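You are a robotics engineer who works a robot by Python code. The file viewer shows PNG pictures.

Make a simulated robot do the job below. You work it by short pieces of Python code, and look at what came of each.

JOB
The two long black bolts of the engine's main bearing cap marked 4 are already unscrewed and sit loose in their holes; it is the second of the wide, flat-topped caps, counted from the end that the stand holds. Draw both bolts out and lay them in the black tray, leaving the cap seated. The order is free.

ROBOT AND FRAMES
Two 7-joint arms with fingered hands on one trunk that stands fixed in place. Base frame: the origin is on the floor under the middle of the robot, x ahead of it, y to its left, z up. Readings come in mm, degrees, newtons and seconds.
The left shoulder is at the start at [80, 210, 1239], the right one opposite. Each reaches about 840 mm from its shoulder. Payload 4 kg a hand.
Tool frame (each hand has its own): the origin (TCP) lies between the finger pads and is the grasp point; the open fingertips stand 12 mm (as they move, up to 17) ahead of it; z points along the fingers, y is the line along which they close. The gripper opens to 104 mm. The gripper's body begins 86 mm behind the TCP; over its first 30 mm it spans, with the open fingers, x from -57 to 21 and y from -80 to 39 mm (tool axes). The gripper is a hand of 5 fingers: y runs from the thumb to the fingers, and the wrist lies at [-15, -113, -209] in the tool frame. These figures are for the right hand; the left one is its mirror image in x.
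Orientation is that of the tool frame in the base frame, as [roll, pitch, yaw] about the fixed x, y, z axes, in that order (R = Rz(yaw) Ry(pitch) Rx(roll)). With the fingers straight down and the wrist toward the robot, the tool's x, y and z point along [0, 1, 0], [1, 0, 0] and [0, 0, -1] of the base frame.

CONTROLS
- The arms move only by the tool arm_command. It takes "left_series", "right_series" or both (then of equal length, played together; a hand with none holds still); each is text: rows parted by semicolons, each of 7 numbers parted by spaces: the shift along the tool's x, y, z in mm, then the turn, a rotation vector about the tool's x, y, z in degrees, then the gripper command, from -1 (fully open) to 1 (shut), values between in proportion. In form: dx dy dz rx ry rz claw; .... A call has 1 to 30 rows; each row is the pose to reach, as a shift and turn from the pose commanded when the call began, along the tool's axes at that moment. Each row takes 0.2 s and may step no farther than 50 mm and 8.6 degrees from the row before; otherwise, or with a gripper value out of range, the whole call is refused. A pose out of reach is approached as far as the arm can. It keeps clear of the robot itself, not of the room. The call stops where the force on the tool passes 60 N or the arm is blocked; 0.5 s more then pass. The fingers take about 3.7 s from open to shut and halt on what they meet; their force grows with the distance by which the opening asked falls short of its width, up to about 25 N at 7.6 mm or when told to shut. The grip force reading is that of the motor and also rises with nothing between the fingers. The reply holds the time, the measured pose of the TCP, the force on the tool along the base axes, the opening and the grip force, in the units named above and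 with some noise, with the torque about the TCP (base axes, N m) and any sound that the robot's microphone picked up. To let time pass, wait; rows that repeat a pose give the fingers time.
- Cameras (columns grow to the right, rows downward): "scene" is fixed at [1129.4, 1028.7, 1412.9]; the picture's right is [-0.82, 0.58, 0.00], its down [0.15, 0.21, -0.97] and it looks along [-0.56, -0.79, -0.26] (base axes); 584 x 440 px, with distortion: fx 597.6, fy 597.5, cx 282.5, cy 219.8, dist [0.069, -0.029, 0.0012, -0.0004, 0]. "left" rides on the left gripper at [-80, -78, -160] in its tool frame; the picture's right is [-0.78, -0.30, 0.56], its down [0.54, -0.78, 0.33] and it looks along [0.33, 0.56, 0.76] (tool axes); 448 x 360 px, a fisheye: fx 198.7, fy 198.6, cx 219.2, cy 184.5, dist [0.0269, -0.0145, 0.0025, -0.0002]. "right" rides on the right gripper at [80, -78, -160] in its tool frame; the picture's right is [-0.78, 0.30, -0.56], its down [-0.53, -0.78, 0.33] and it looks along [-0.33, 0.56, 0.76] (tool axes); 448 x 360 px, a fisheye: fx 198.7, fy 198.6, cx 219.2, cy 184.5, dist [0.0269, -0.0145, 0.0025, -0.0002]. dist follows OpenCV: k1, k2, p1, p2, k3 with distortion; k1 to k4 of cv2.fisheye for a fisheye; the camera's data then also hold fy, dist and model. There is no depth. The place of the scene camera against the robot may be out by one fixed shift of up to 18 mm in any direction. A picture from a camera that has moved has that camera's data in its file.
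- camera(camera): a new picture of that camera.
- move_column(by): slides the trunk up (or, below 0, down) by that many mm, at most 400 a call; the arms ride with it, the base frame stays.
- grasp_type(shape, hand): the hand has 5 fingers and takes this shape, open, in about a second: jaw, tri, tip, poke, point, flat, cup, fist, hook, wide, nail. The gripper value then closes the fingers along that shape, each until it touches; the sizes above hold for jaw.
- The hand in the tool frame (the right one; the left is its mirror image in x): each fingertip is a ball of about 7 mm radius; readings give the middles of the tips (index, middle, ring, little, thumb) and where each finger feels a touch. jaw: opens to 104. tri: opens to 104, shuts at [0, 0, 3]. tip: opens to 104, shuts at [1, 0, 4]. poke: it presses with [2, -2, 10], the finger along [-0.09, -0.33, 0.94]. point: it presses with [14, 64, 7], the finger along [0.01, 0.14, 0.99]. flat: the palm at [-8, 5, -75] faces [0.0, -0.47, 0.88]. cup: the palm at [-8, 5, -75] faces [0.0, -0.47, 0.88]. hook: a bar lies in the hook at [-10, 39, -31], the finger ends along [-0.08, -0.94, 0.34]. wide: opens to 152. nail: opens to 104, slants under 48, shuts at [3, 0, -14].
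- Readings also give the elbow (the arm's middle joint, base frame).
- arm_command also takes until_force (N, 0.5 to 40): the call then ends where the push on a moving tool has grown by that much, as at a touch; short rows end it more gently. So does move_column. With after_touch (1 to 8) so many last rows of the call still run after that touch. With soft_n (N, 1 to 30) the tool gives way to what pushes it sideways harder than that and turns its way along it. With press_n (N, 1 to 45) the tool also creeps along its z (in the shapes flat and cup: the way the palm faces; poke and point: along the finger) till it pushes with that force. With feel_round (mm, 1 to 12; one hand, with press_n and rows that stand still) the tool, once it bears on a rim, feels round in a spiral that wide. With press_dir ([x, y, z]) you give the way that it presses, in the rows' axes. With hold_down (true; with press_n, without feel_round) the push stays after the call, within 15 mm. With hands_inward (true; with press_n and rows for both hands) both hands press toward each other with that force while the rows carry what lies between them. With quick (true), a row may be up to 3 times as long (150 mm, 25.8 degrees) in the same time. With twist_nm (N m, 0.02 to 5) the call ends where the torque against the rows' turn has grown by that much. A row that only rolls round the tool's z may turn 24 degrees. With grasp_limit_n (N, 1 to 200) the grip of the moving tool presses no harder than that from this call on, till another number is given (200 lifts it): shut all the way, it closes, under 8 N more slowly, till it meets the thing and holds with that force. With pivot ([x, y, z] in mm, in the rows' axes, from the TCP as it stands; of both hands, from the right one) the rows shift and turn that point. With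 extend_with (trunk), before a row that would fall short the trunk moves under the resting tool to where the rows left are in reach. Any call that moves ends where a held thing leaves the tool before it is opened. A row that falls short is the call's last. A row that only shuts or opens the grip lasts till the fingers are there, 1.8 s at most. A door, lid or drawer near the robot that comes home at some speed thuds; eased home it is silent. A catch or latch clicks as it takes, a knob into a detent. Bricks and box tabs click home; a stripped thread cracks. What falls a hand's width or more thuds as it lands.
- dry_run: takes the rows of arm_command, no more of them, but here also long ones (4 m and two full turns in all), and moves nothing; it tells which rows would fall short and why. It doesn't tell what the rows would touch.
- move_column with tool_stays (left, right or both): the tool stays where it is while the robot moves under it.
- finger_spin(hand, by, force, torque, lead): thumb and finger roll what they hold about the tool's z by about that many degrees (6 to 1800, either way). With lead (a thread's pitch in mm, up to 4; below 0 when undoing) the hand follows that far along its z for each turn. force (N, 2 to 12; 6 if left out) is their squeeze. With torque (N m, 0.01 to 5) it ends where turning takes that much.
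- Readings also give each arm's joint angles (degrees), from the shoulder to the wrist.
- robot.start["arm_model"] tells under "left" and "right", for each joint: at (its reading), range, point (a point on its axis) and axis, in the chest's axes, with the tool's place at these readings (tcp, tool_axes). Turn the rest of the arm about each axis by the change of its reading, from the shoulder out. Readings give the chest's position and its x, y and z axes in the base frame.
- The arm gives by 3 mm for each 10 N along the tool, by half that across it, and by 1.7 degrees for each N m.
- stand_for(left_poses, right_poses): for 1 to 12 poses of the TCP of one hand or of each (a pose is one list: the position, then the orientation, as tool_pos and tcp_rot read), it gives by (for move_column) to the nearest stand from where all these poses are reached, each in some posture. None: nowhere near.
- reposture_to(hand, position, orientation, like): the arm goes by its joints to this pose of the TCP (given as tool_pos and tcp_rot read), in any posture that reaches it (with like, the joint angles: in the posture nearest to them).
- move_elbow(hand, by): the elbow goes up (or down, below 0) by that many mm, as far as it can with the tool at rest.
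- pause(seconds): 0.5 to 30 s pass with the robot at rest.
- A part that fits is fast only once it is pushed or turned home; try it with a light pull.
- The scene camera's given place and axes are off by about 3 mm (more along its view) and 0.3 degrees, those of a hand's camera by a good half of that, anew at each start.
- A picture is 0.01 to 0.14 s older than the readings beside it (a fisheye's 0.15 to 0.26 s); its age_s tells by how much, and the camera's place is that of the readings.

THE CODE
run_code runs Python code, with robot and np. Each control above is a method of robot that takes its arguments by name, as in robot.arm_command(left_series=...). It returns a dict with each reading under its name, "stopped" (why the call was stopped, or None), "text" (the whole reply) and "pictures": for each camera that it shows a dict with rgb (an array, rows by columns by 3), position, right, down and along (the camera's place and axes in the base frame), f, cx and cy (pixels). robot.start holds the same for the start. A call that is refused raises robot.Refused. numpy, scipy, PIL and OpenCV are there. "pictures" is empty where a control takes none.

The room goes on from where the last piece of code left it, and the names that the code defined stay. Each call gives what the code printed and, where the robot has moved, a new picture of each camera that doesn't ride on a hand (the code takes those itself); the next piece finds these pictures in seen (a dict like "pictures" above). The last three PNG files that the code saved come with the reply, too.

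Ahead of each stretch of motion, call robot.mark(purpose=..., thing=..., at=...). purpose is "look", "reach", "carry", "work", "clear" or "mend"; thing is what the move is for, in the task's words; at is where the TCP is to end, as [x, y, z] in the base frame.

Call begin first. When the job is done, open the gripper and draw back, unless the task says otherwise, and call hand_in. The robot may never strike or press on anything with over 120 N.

Request:
begin()

```text
The code runs in /workdir/runs/start0.
time: 0.0
left_tool_pos: [398.7, 439.2, 1245.7]
left_tcp_rot: [-179.9, 0.1, 90.1]
left_contact_force: [-0.5, 0.3, -0.1]
left_ft_torque: [0.01, 0.02, 0.02]
left_gripper_width: 103.7
left_gripper_force: 0.1
left_shape: jaw
left_fingertips: [[-6.0, 58.2, 3.6], [10.4, 58.8, 4.1], [27.0, 59.9, -0.3], [42.6, 57.2, -19.3], [-0.1, -59.3, 2.1]]
left_joint angles: [74.7, 84.1, -27.9, 93.3, 76.1, -115.4, 5.8]
left_elbow: [147.4, 497.4, 1188.6]
right_tool_pos: [566.3, 0.8, 1212.4]
right_tcp_rot: [-179.9, 0.1, 90.0]
right_contact_force: [0.3, -0.4, -0.3]
right_ft_torque: [-0.02, -0.01, 0.02]
right_gripper_width: 103.7
right_gripper_force: 0.0
right_shape: jaw
right_fingertips: [[6.6, 57.6, 2.9], [-11.2, 58.2, 4.5], [-27.9, 58.9, -0.1], [-42.4, 56.9, -19.0], [0.2, -59.4, 2.4]]
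right_joint angles: [-7.2, 82.6, -31.9, 74.0, 20.3, -115.4, 37.7]
right_elbow: [372.8, -186.0, 1185.6]
trunk travel left (down, up): [-614.0, 226.0]
chest position: [2.3, 1.4, 1239.8]
chest axes: [[1.0, 0.0002, -0.0026], [-0.0002, 1.0, -0.0015], [0.0026, 0.0015, 1.0]]
at 0 s; pictures: scene
```

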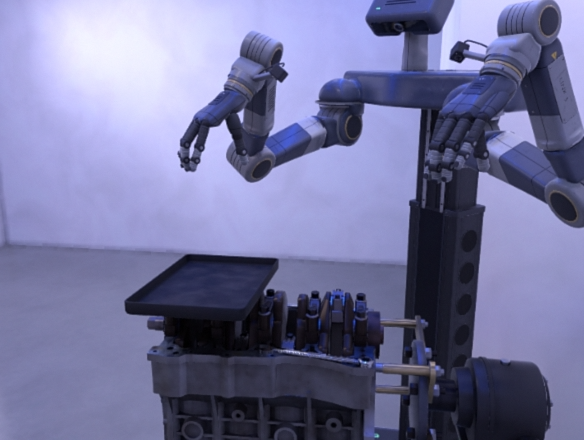

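```python
from PIL import Image
import cv2, pickle
def save(p,name,s=2):
    im=Image.fromarray(p['rgb']); im=im.resize((im.width*s,im.height*s),Image.LANCZOS); im.save(name)
P0={}
for c in ['scene','left','right']:
    r=robot.camera(camera=c); p=r['pictures'][c]; P0[c]=p
    print(c,{k:v for k,v in p.items() if k!='rgb'})
    save(p,c+'.png',3 if c!='scene' else 2)
print(robot.start['arm_model'])
print(robot.start.keys())
```

```text
scene {'position': array([1129.4, 1028.7, 1412.9]), 'right': array([-0.8174,  0.5761,  0.    ]), 'down': array([ 0.1492,  0.2117, -0.9659]), 'along': array([-0.5564, -0.7895, -0.259 ]), 'f': 597.6, 'cx': 282.5, 'cy': 219.8, 'fy': 597.5, 'dist': array([ 0.069 , -0.029 ,  0.0012, -0.0004,  0.    ]), 'model': 'radial', 'age_s': 0.103}
left {'position': array([ 321.8,  360. , 1406.5]), 'right': array([-0.2964, -0.7773, -0.5549]), 'down': array([-0.7789,  0.5328, -0.3305]), 'along': array([ 0.5527,  0.3343, -0.7634]), 'f': 198.7, 'cx': 219.2, 'cy': 184.5, 'fy': 198.6, 'dist': array([ 0.0269, -0.0145,  0.0025, -0.0002]), 'model': 'fisheye', 'age_s': 0.222}
right {'position': array([ 487.4,   81.7, 1371.6]), 'right': array([ 0.2978, -0.7755,  0.5566]), 'down': array([-0.7769, -0.5358, -0.3307]), 'along': array([ 0.5547, -0.3339, -0.7621]), 'f': 198.7, 'cx': 219.2, 'cy': 184.5, 'fy': 198.6, 'dist': array([ 0.0269, -0.0145,  0.0025, -0.0002]), 'model': 'fisheye', 'age_s': 0.194}
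{'left': {'at': [74.69, 84.05, -27.9, 93.31, 76.13, -115.38, 5.8], 'range': [[-107.0, 107.0], [-66.0, 124.0], [-147.0, 147.0], [2.0, 147.0], [-164.0, 164.0], [-115.0, 115.0], [-172.0, 172.0]], 'point': [[76.6, 208.0, 70.6], [76.7, 208.1, 0.6], [100.4, 294.5, -8.5], [146.2, 496.7, -47.4], [184.3, 468.8, 38.5], [277.5, 450.0, 219.0], [319.8, 450.1, 163.2]], 'axis': [[-0.0026, -0.0015, 1.0], [0.9645, -0.2641, 0.0021], [-0.2629, -0.9595, 0.1015], [0.8408, -0.2794, -0.4636], [-0.4572, 0.092, -0.8846], [-0.0797, -0.9949, -0.0622], [-0.6043, -0.0014, 0.7967]], 'slides': [False, False, False, False, False, False, False], 'tcp': [391.7, 435.3, 10.1], 'tool_axes': [[-0.0008, 1.0, 0.0012], [1.0, 0.0008, 0.0031], [0.0031, 0.0012, -1.0]]}, 'right': {'at': [-7.19, 82.6, -31.93, 74.04, 20.35, -115.42, 37.68], 'range': [[-107.0, 107.0], [-66.0, 124.0], [-147.0, 147.0], [2.0, 147.0], [-164.0, 164.0], [-115.0, 115.0], [-172.0, 172.0]], 'point': [[76.6, -212.0, 70.0], [76.8, -211.9, 0.0], [165.3, -200.7, -11.4], [371.2, -185.3, -54.7], [382.2, -131.9, 26.8], [445.3, -19.6, 185.0], [487.6, -19.5, 129.2]], 'axis': [[0.0026, 0.0015, -1.0], [0.1251, -0.9921, -0.0012], [0.9842, 0.1242, -0.1261], [0.1724, -0.8343, 0.5237], [0.3093, 0.5507, 0.7753], [0.4868, -0.792, 0.3683], [0.605, 0.0016, -0.7962]], 'slides': [False, False, False, False, False, False, False], 'tcp': [559.6, -4.1, -23.8], 'tool_axes': [[-0.0002, 1.0, 0.0019], [1.0, 0.0002, 0.004], [0.004, 0.0019, -1.0]]}}
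dict_keys(['stopped', 'text', 'time', 'left_tool_pos', 'left_tcp_rot', 'left_contact_force', 'left_ft_torque', 'left_gripper_width', 'left_gripper_force', 'left_shape', 'left_fingertips', 'left_joint angles', 'left_elbow', 'right_tool_pos', 'right_tcp_rot', 'right_contact_force', 'right_ft_torque', 'right_gripper_width', 'right_gripper_force', 'right_shape', 'right_fingertips', 'right_joint angles', 'right_elbow', 'trunk travel left (down, up)', 'chest position', 'chest axes', 'pictures', 'arm_model'])
at 0 s; pictures: scene.png, left.png, right.png
```

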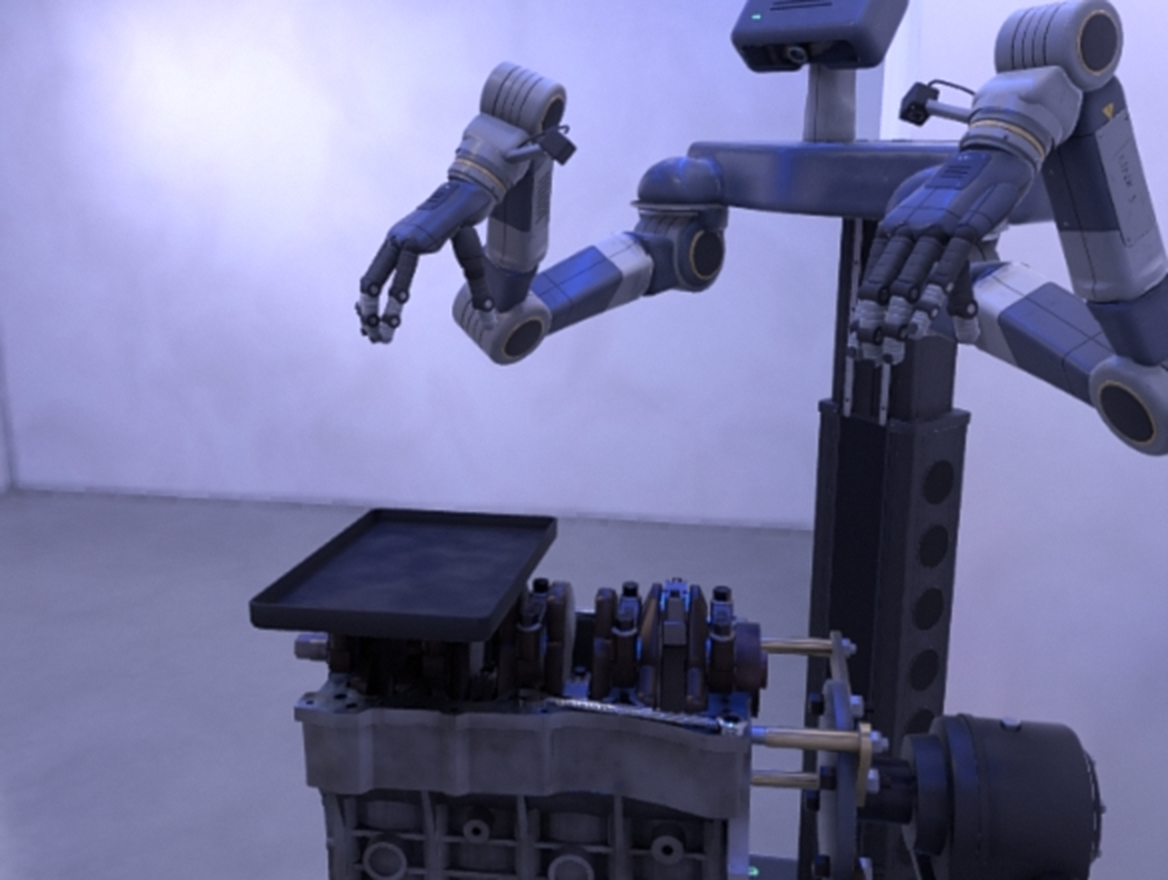

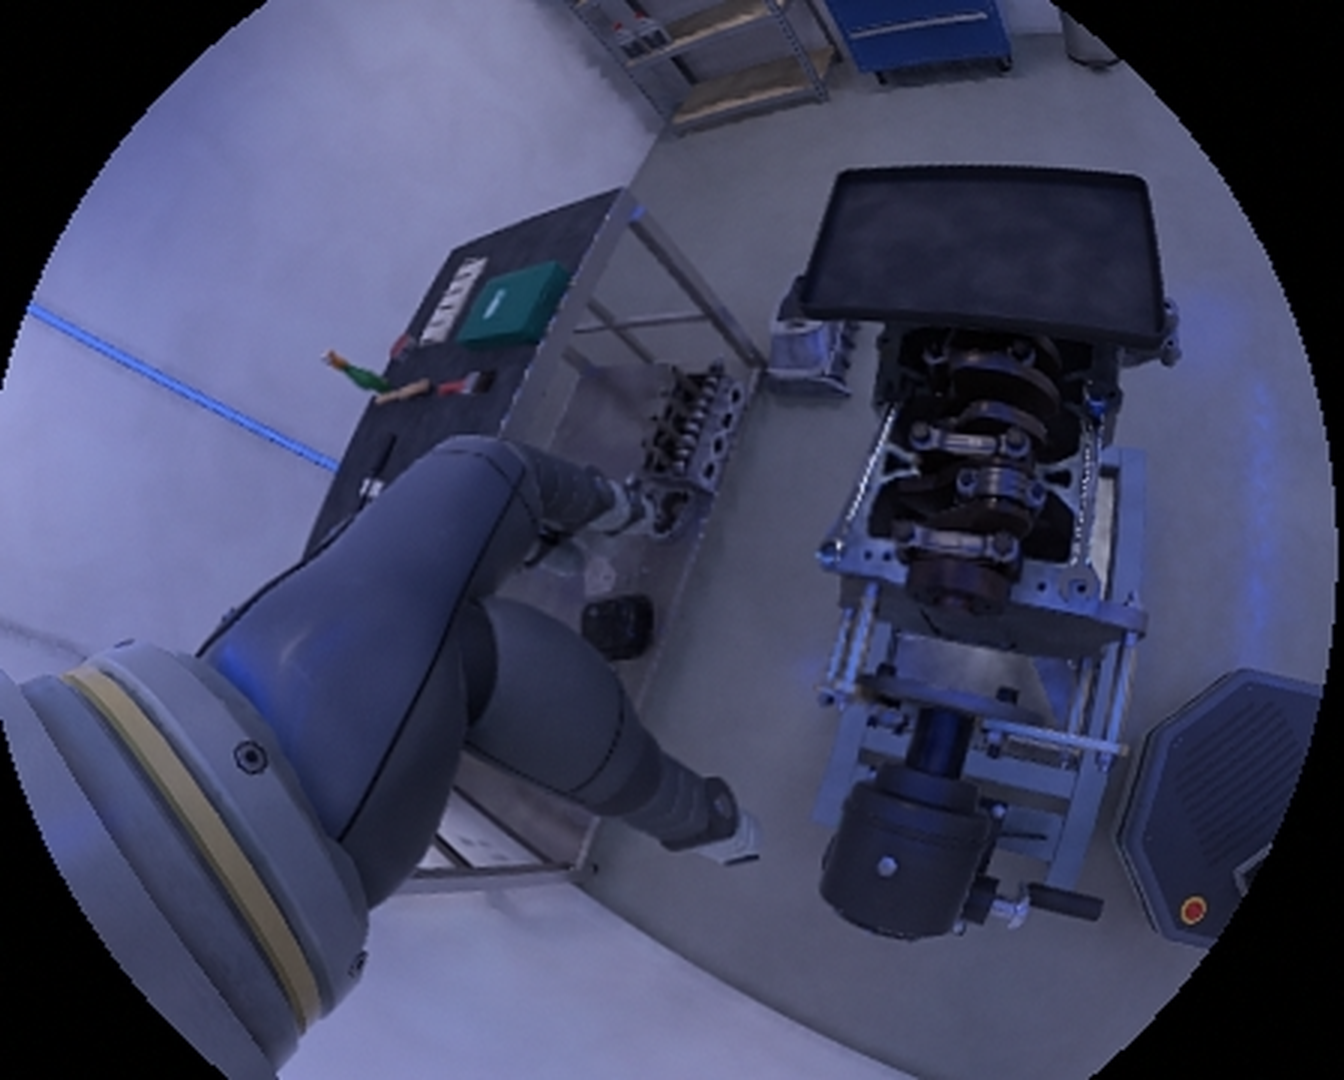

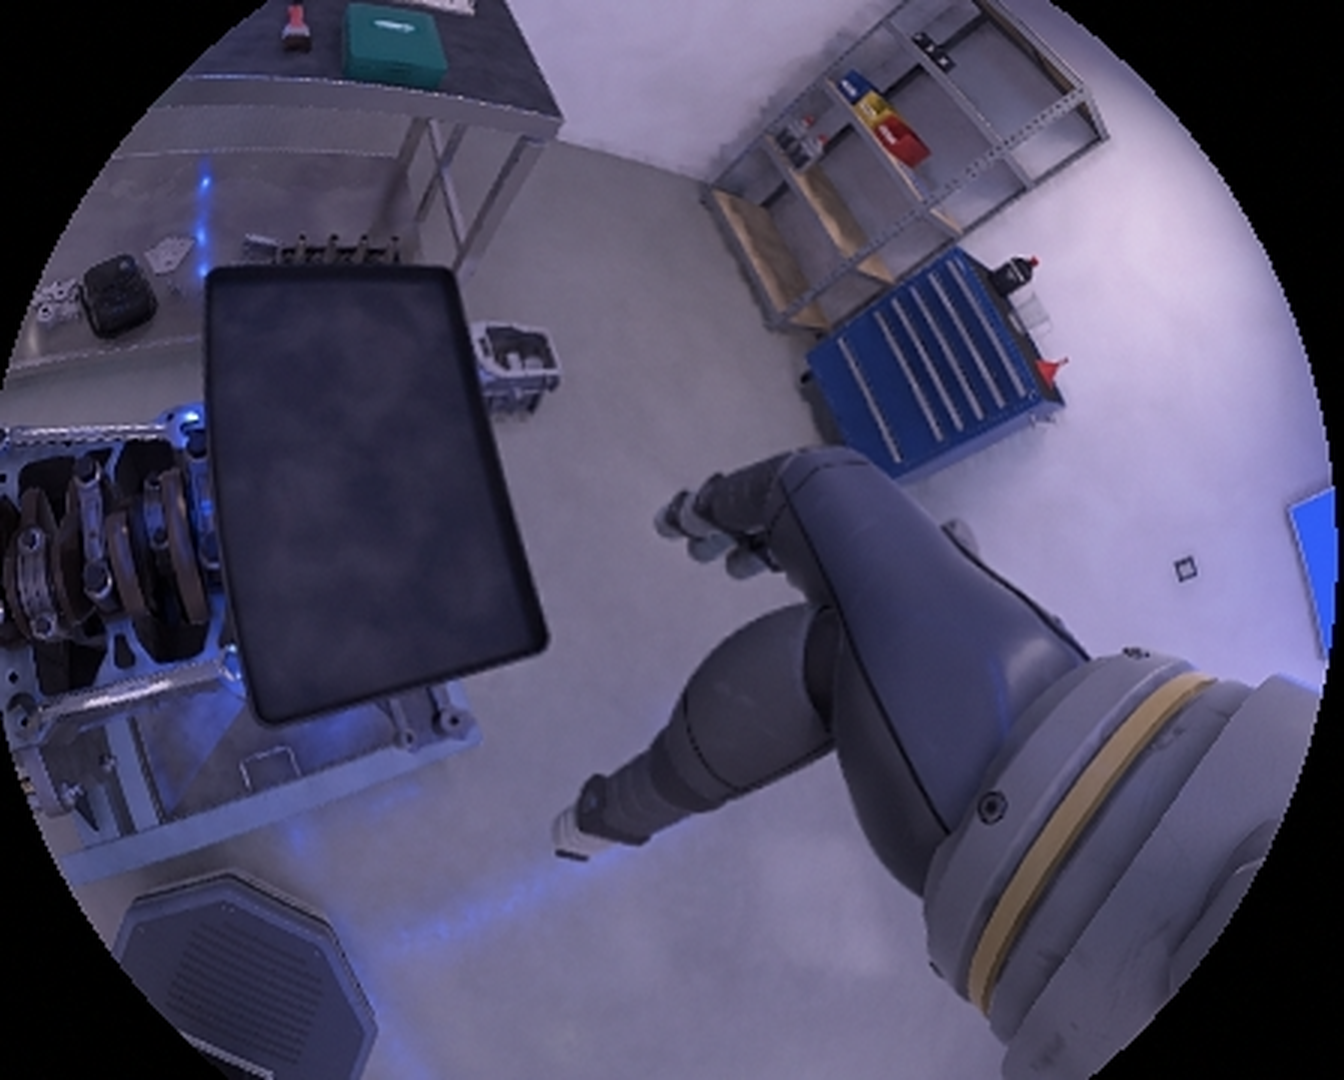

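```python
from scipy.spatial.transform import Rotation as Rot
def grab(c,n=6):
    ims=[];ps=[]
    for i in range(n):
        p=robot.camera(camera=c)['pictures'][c]; ims.append(p['rgb'].astype(float)); ps.append(p)
    p=dict(p); p['rgb']=np.mean(ims,0)
    for k in ['position','right','down','along']: p[k]=np.mean([q[k] for q in ps],0)
    return p
def crop(p,box,name,s=8,gam=0.6,pts=None,grid=True):
    x0,y0,x1,y1=box
    a=(np.clip(p['rgb'][y0:y1,x0:x1]/255.,0,1)**gam*255).astype(np.uint8)
    a=cv2.resize(a,None,fx=s,fy=s,interpolation=cv2.INTER_CUBIC).copy()
    if grid:
        for x in range((x0+9)//10*10,x1,10):
            X=int((x-x0+.5)*s); cv2.line(a,(X,0),(X,8),(255,255,0),1); cv2.putText(a,str(x),(X-12,20),0,0.4,(255,255,0),1)
        for y in range((y0+9)//10*10,y1,10):
            Y=int((y-y0+.5)*s); cv2.line(a,(0,Y),(8,Y),(255,255,0),1); cv2.putText(a,str(y),(10,Y+4),0,0.4,(255,255,0),1)
    if pts is not None:
        for u,v in pts:
            cv2.circle(a,(int((u-x0+.5)*s),int((v-y0+.5)*s)),2,(0,255,0),-1)
    Image.fromarray(a).save(name)
def Kof(p): return np.array([[p['f'],0,p['cx']],[0,p['fy'],p['cy']],[0,0,1.]])
def Rof(p): return np.array([p['right'],p['down'],p['along']]).T
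def ray(p,u,v):
    pt=np.array([[[u,v]]],float)
    if p['model']=='fisheye': n=cv2.fisheye.undistortPoints(pt,Kof(p),np.array(p['dist']))[0,0]
    else: n=cv2.undistortPoints(pt,Kof(p),np.array(p['dist']))[0,0]
    d=Rof(p)@np.array([n[0],n[1],1]); return np.array(p['position']),d/np.linalg.norm(d)
def proj(p,X):
    X=np.atleast_2d(np.array(X,float)); c=(X-p['position'])@Rof(p)
    if p['model']=='fisheye':
        r=np.hypot(c[:,0],c[:,1]); th=np.arctan2(r,c[:,2]); k=p['dist']
        td=th*(1+k[0]*th**2+k[1]*th**4+k[2]*th**6+k[3]*th**8)
        return np.c_[p['f']*td*c[:,0]/r+p['cx'],p['fy']*td*c[:,1]/r+p['cy']]
    return cv2.projectPoints(c,np.zeros(3),np.zeros(3),Kof(p),np.array(p['dist']))[0][:,0]
def tri(obs):
    A=np.zeros((3,3));b=np.zeros(3);rs=[ray(*o) for o in obs]
    for o,d in rs:
        M=np.eye(3)-np.outer(d,d);A+=M;b+=M@o
    X=np.linalg.solve(A,b)
    return X.round(1),[round(float(np.linalg.norm(np.cross(X-o,d))),1) for o,d in rs]
def onz(p,u,v,z):
    o,d=ray(p,u,v); return (o+d*(z-o[2])/d[2]).round(1)
for c in P0: P0[c]=grab(c)
crop(P0['scene'],(250,270,400,380),'scene.png',8)
crop(P0['left'],(275,95,385,215),'left.png',9)
crop(P0['right'],(0,125,100,245),'right.png',9)
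```

```text
at 0 s; pictures: scene.png, left.png, right.png
```

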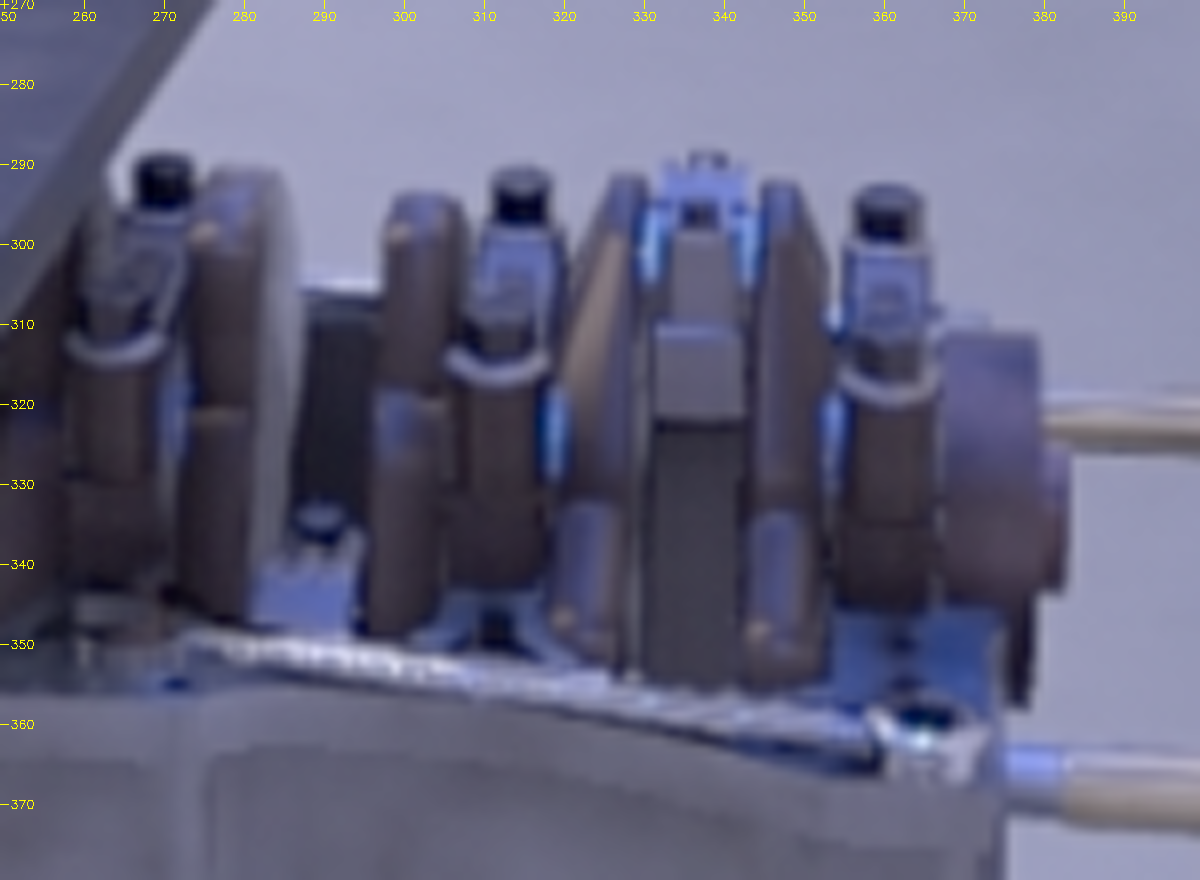

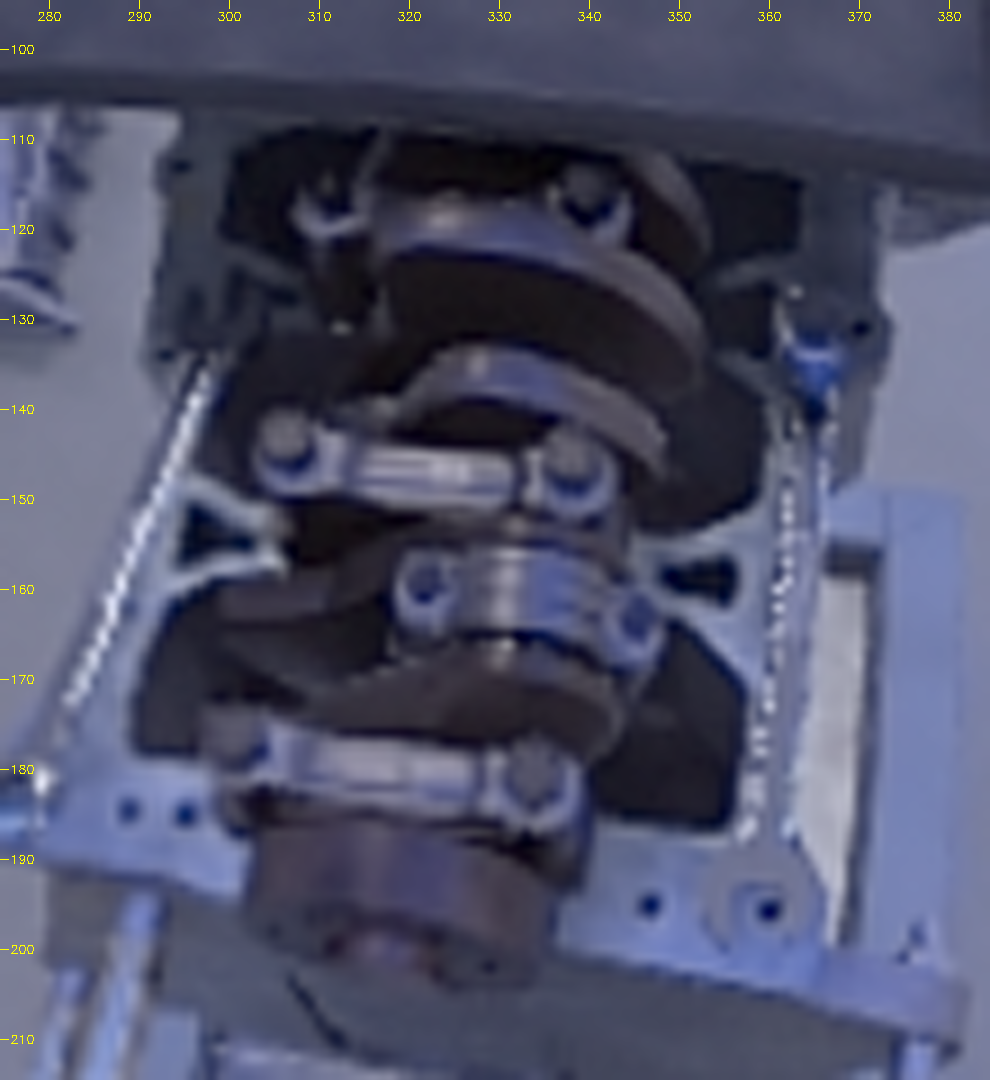

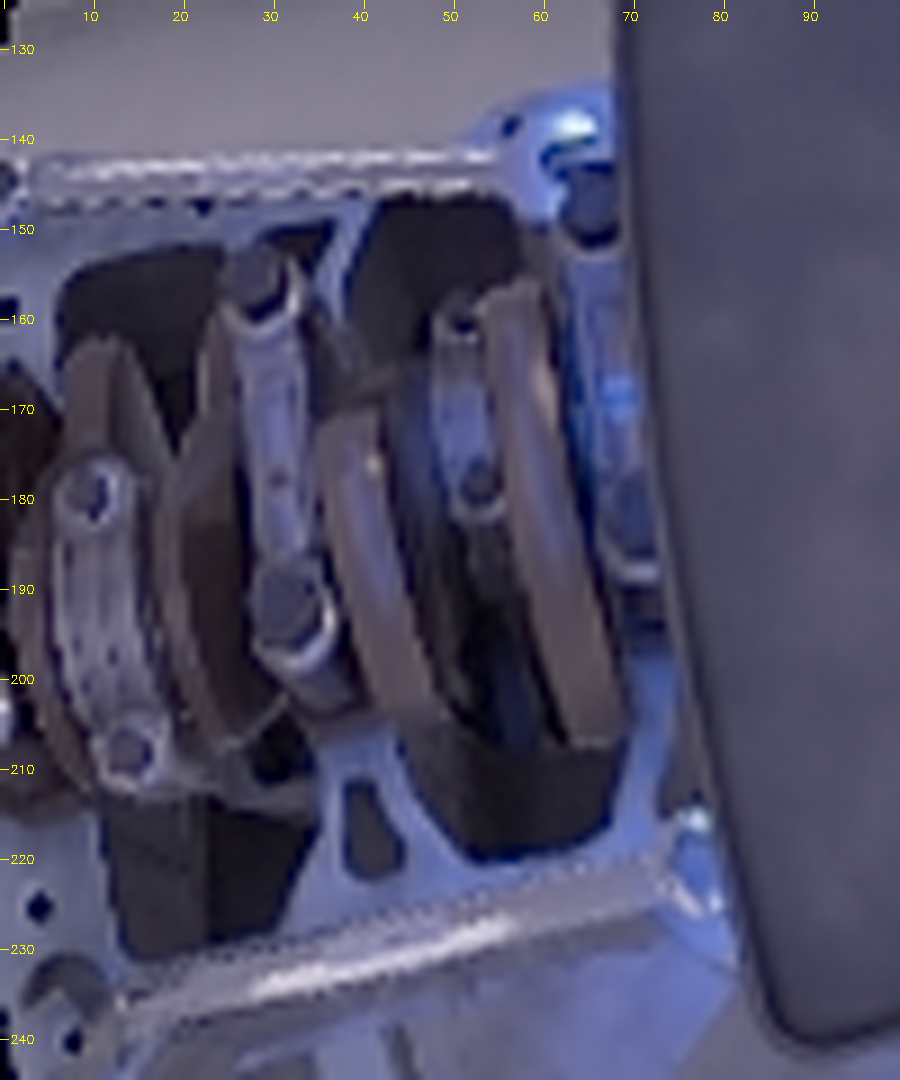

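```python
S,L,R=P0['scene'],P0['left'],P0['right']
print('far4',tri([(S,311.9,307.8),(L,306.2,143),(R,27.7,155)]),tri([(L,306.2,143),(R,27.7,155)]))
print('near4',tri([(S,314.6,292),(L,338.2,145.3),(R,31.3,191.3)]),tri([(L,338.2,145.3),(R,31.3,191.3)]))
print('far5',tri([(S,360.4,309.8),(L,300.3,176)]))
print('near5',tri([(S,360.4,294.2),(L,334,180.5)]))
print('far3',tri([(S,264.2,305.5),(L,311,114),(R,65,146)]))
print('near3',tri([(S,270,290),(L,340,115.3),(R,69.7,181.5)]))
print('rod far',tri([(S,337,294.5),(L,321.7,159),(R,9.2,179.3)]))
print('rod near',tri([(S,338,289),(L,345.3,163),(R,13.8,208)]))
# tray corners
for n,o in dict(a=[(S,245,311),(L,803/3,288/3),(R,208/3,270/3)],b=[(S,278,259),(L,1163/3,332/3),(R,262/3,724/3)],c=[(S,186,254.5),(L,1143/3,177/3),(R,548/3,648/3)],d=[(S,125,301),(L,840/3,171/3),(R,453/3,268/3)]).items(): print(n,tri(o))
```

```text
far4 (array([ 560.3,  297.9, 1014. ]), [4.8, 3.7, 2.7]) (array([ 562.3,  296. , 1014.3]), [2.0, 2.0])
near4 (array([ 512.6,  244.5, 1013.4]), [4.8, 2.6, 2.6]) (array([ 514.6,  242.6, 1013.5]), [0.3, 0.3])
far5 (array([ 500.9,  353.1, 1016. ]), [3.8, 3.8])
near5 (array([ 452.3,  299.8, 1014.5]), [3.9, 3.9])
far3 (array([ 618.8,  244.2, 1015.6]), [4.6, 4.3, 0.6])
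near3 (array([ 570.6,  192. , 1014.7]), [3.4, 3.3, 0.5])
rod far (array([ 502.7,  293.6, 1022.1]), [5.0, 3.3, 3.0])
rod near (array([ 469.7,  257. , 1013.1]), [5.5, 3.3, 2.9])
a (array([ 701.3,  308.8, 1056.7]), [12.5, 14.1, 2.0])
b (array([ 498.1,  108.4, 1036.7]), [5.9, 4.1, 2.3])
c (array([ 626.6,  -21.1, 1034.2]), [1.5, 3.0, 2.5])
d (array([ 831.8,  183.9, 1053.6]), [1.5, 3.2, 2.0])
at 0 s; pictures: none, as the robot has not moved
```

```python
def Rm(rpy): return Rot.from_euler('xyz',rpy,degrees=True)
yaw=137.5
poses=[[561,297,1012,180,0,yaw],[513,243,1012,180,0,yaw],[561,297,1180,180,0,yaw],[513,243,1180,180,0,yaw],[665,145,1170,180,0,yaw],[640,170,1045,180,0,yaw]]
for p in poses:
    print(p,robot.stand_for(left_poses=[p])['text'][:300])
print(robot.stand_for(left_poses=poses)['text'])
print(robot.stand_for(right_poses=poses)['text'])
crop(S,(115,240,295,365),'scene.png',7)
crop(L,(255,45,400,130),'left.png',8)
crop(R,(55,75,195,255),'right.png',6)
```

```text
[561, 297, 1012, 180, 0, 137.5] by: 0.0
[513, 243, 1012, 180, 0, 137.5] by: 0.0
[561, 297, 1180, 180, 0, 137.5] by: 0.0
[513, 243, 1180, 180, 0, 137.5] by: 0.0
[665, 145, 1170, 180, 0, 137.5] by: 100.0
[640, 170, 1045, 180, 0, 137.5] by: 0.0
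by: 0.0
by: None
at 0 s; pictures: scene, scene.png, left.png, right.png
```

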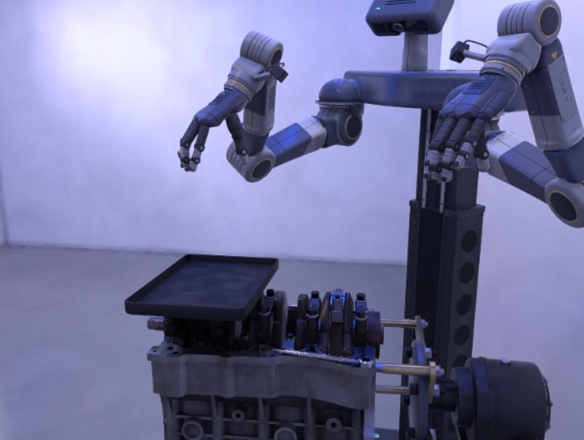

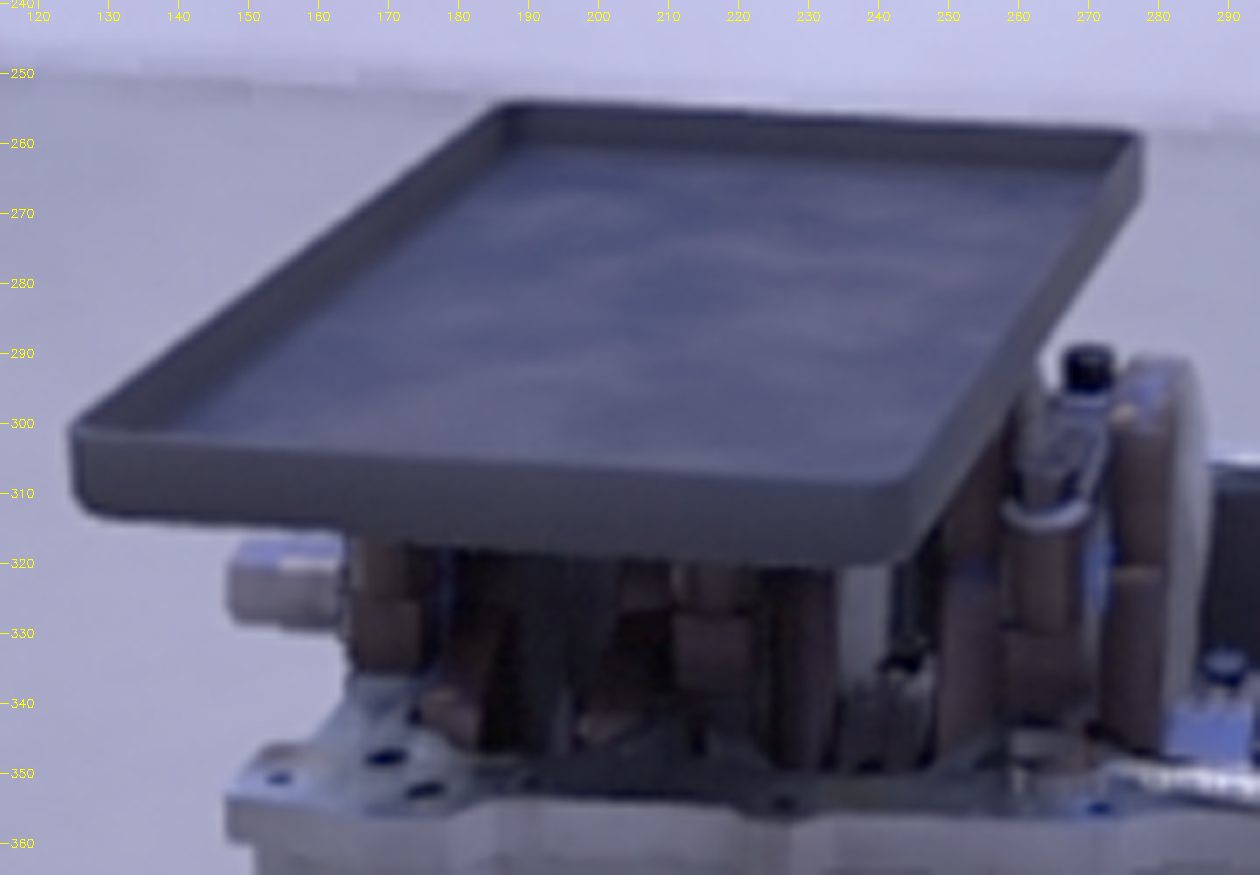

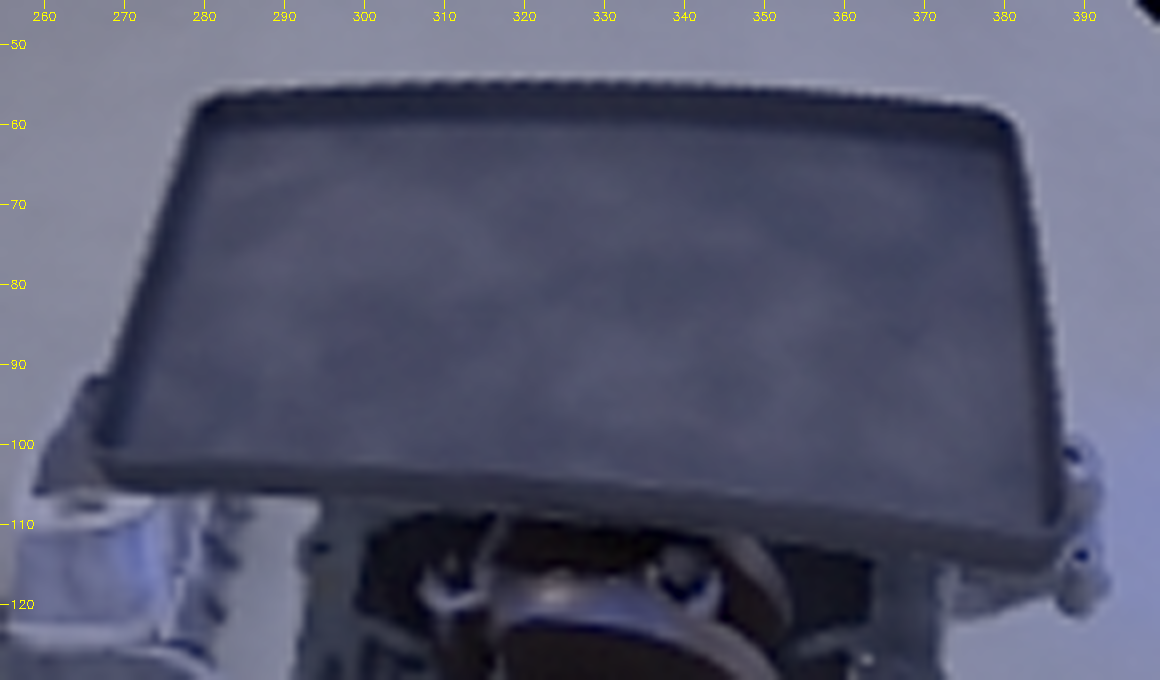

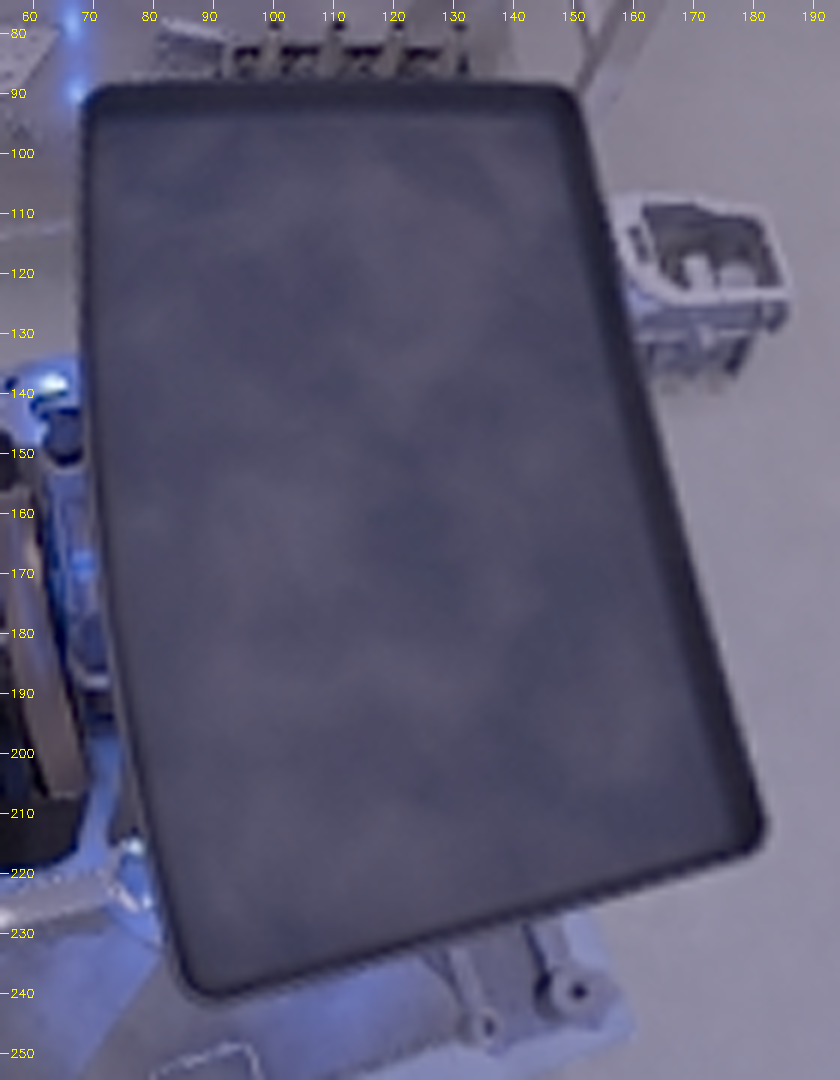

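```python
for n,o in dict(a=[(S,243.5,308.3),(L,266.5,100.5),(R,69.3,89.7)],b=[(S,277,259),(L,387,110.7),(R,86.5,240.5)],c=[(S,186,254.5),(L,380.7,58.7),(R,181.7,215.3)],d=[(S,124.5,301),(L,279.7,57),(R,150,89.7)]).items(): print(n,tri(o),tri(o[1:]))
from scipy.spatial.transform import Slerp
cmd={'p':np.array(robot.start['left_tool_pos'],float),'R':Rm([180,0,90])}
def rows_from(poses,grips):
    out=[]
    for (p,Rr),g in zip(poses,grips):
        d=cmd['R'].inv().apply(np.array(p)-cmd['p']); rv=(cmd['R'].inv()*Rr).as_rotvec(degrees=True)
        out.append(' '.join('%.2f'%x for x in [*d,*rv])+' %.3f'%g)
    return '; '.join(out)
def show(r,keys=('time','stopped','left_tool_pos','left_tcp_rot','left_contact_force','left_ft_torque','left_gripper_width','left_gripper_force','left_fingertips','left_joint angles','left_elbow')):
    print('\n'.join(l for l in r['text'].split('\n') if not l.startswith('right_') and not l.startswith('chest axes')))
robot.mark(purpose='reach',thing='far bolt of main bearing cap 4',at=[561,297,1014])
r=robot.grasp_type(shape='tip',hand='left'); show(r)
G=Rm([180,0,137.5])
print(robot.dry_run(left_series=rows_from([([561,297,1075],G),([561,297,1012],G),([561,297,1150],G)],[-1]*3))['text'])
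```

```text
a (array([ 701.1,  312. , 1055.6]), [5.3, 5.4, 1.6]) (array([ 700.6,  309.4, 1059.5]), [2.6, 2.6])
b (array([ 499.3,  109.5, 1036.9]), [4.5, 3.6, 1.2]) (array([ 500.1,  108.5, 1041. ]), [0.2, 0.2])
c (array([ 627. ,  -19.4, 1035. ]), [1.9, 3.8, 3.4]) (array([ 620.3,  -13.2, 1046.1]), [0.6, 0.6])
d (array([ 831.7,  184.7, 1053.4]), [0.7, 3.9, 3.6]) (array([ 828.5,  184.8, 1056.1]), [3.6, 3.6])
time: 0.9
left_tool_pos: [398.9, 438.8, 1245.9]
left_tcp_rot: [-179.8, 0.2, 90.1]
left_contact_force: [-0.2, 0.4, -0.1]
left_ft_torque: [-0.01, 0.0, 0.0]
left_gripper_width: 103.1
left_gripper_force: 0.0
left_shape: tip
left_fingertips: [[-0.6, 57.7, 3.3], [9.6, -3.2, -41.7], [25.0, -8.0, -50.2], [36.9, -8.6, -56.2], [-0.1, -59.3, 2.1]]
left_joint angles: [74.6, 84.1, -27.9, 93.3, 76.1, -115.4, 5.9]
left_elbow: [148.3, 498.8, 1189.7]
trunk travel left (down, up): [-614.0, 226.0]
chest position: [2.3, 1.4, 1239.8]
every row is in reach
left fingertips at the last pose, as now bent (base frame): [[599.0, 338.0, 1148.0], [550.0, 299.0, 1193.0], [535.0, 307.0, 1201.0], [526.0, 314.0, 1207.0], [519.0, 252.0, 1149.0]]
at 1 s; pictures: scene
```

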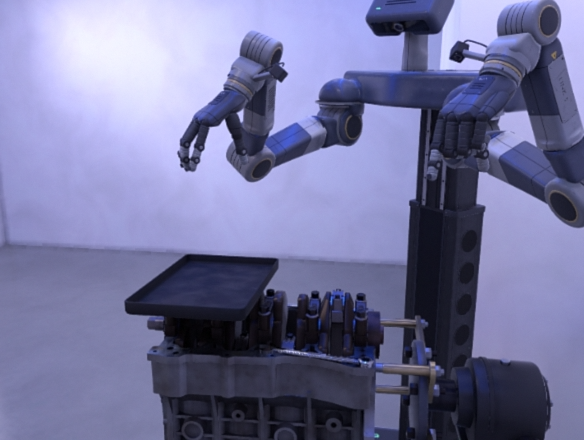

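```python
def gval(w): return 1-2*w/104.
def ease(n): t=np.arange(1,n+1)/n; return 0.5-0.5*np.cos(np.pi*t)
def run(poses,grips,**kw):
    r=robot.arm_command(left_series=rows_from(poses,grips),**kw)
    if r['stopped']:
        cmd['p']=np.array(r['left_tool_pos'],float); cmd['R']=Rm(r['left_tcp_rot'])
    else:
        cmd['p']=np.array(poses[-1][0],float); cmd['R']=poses[-1][1]
    cmd['g']=grips[-1]
    show(r); return r
def bez(ctrl,t):
    c=[np.array(x,float) for x in ctrl]
    while len(c)>1: c=[a*(1-t)+b*t for a,b in zip(c[:-1],c[1:])]
    return c[0]
def path(ctrl,R1,n,ts=None):
    sl=Slerp([0,1],Rot.concatenate([cmd['R'],R1]))
    ts=ease(n) if ts is None else ts
    return [(bez([cmd['p']]+ctrl,t),sl(min(t,1))) for t in ts]
n=14
ps=path([[545,311,1180],[561,297,1068]],G,n)
r=run(ps,list(np.linspace(-1,gval(36),n+1)[1:]))
L1=grab('left'); S1=grab('scene')
crop(L1,(0,0,448,360),'left.png',3,grid=False)
crop(L1,(170,120,330,280),'left2.png',7,pts=proj(L1,[[561,297,1014],[513,243,1014]]))
crop(S1,(240,200,400,350),'scene.png',7)
```

```text
time: 4.2
left_tool_pos: [560.4, 296.4, 1065.6]
left_tcp_rot: [-179.5, -0.1, 137.3]
left_contact_force: [0.8, -0.5, -0.8]
left_ft_torque: [-0.01, -0.02, 0.01]
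left_gripper_width: 34.0
left_gripper_force: 0.1
left_shape: tip
left_fingertips: [[0.2, 23.5, 4.3], [9.2, -5.3, -46.9], [25.5, -6.7, -56.3], [36.2, -8.3, -62.3], [1.1, -24.5, 3.5]]
left_joint angles: [46.1, 84.1, -76.1, 91.3, 46.5, -101.8, 82.4]
left_elbow: [273.9, 438.9, 1201.2]
left joints allow a turn about the tool's z of: [170.0, -100.0]
trunk travel left (down, up): [-614.0, 226.0]
chest position: [4.0, 2.0, 1238.2]
at 4 s; pictures: scene, left.png, left2.png, scene.png
```

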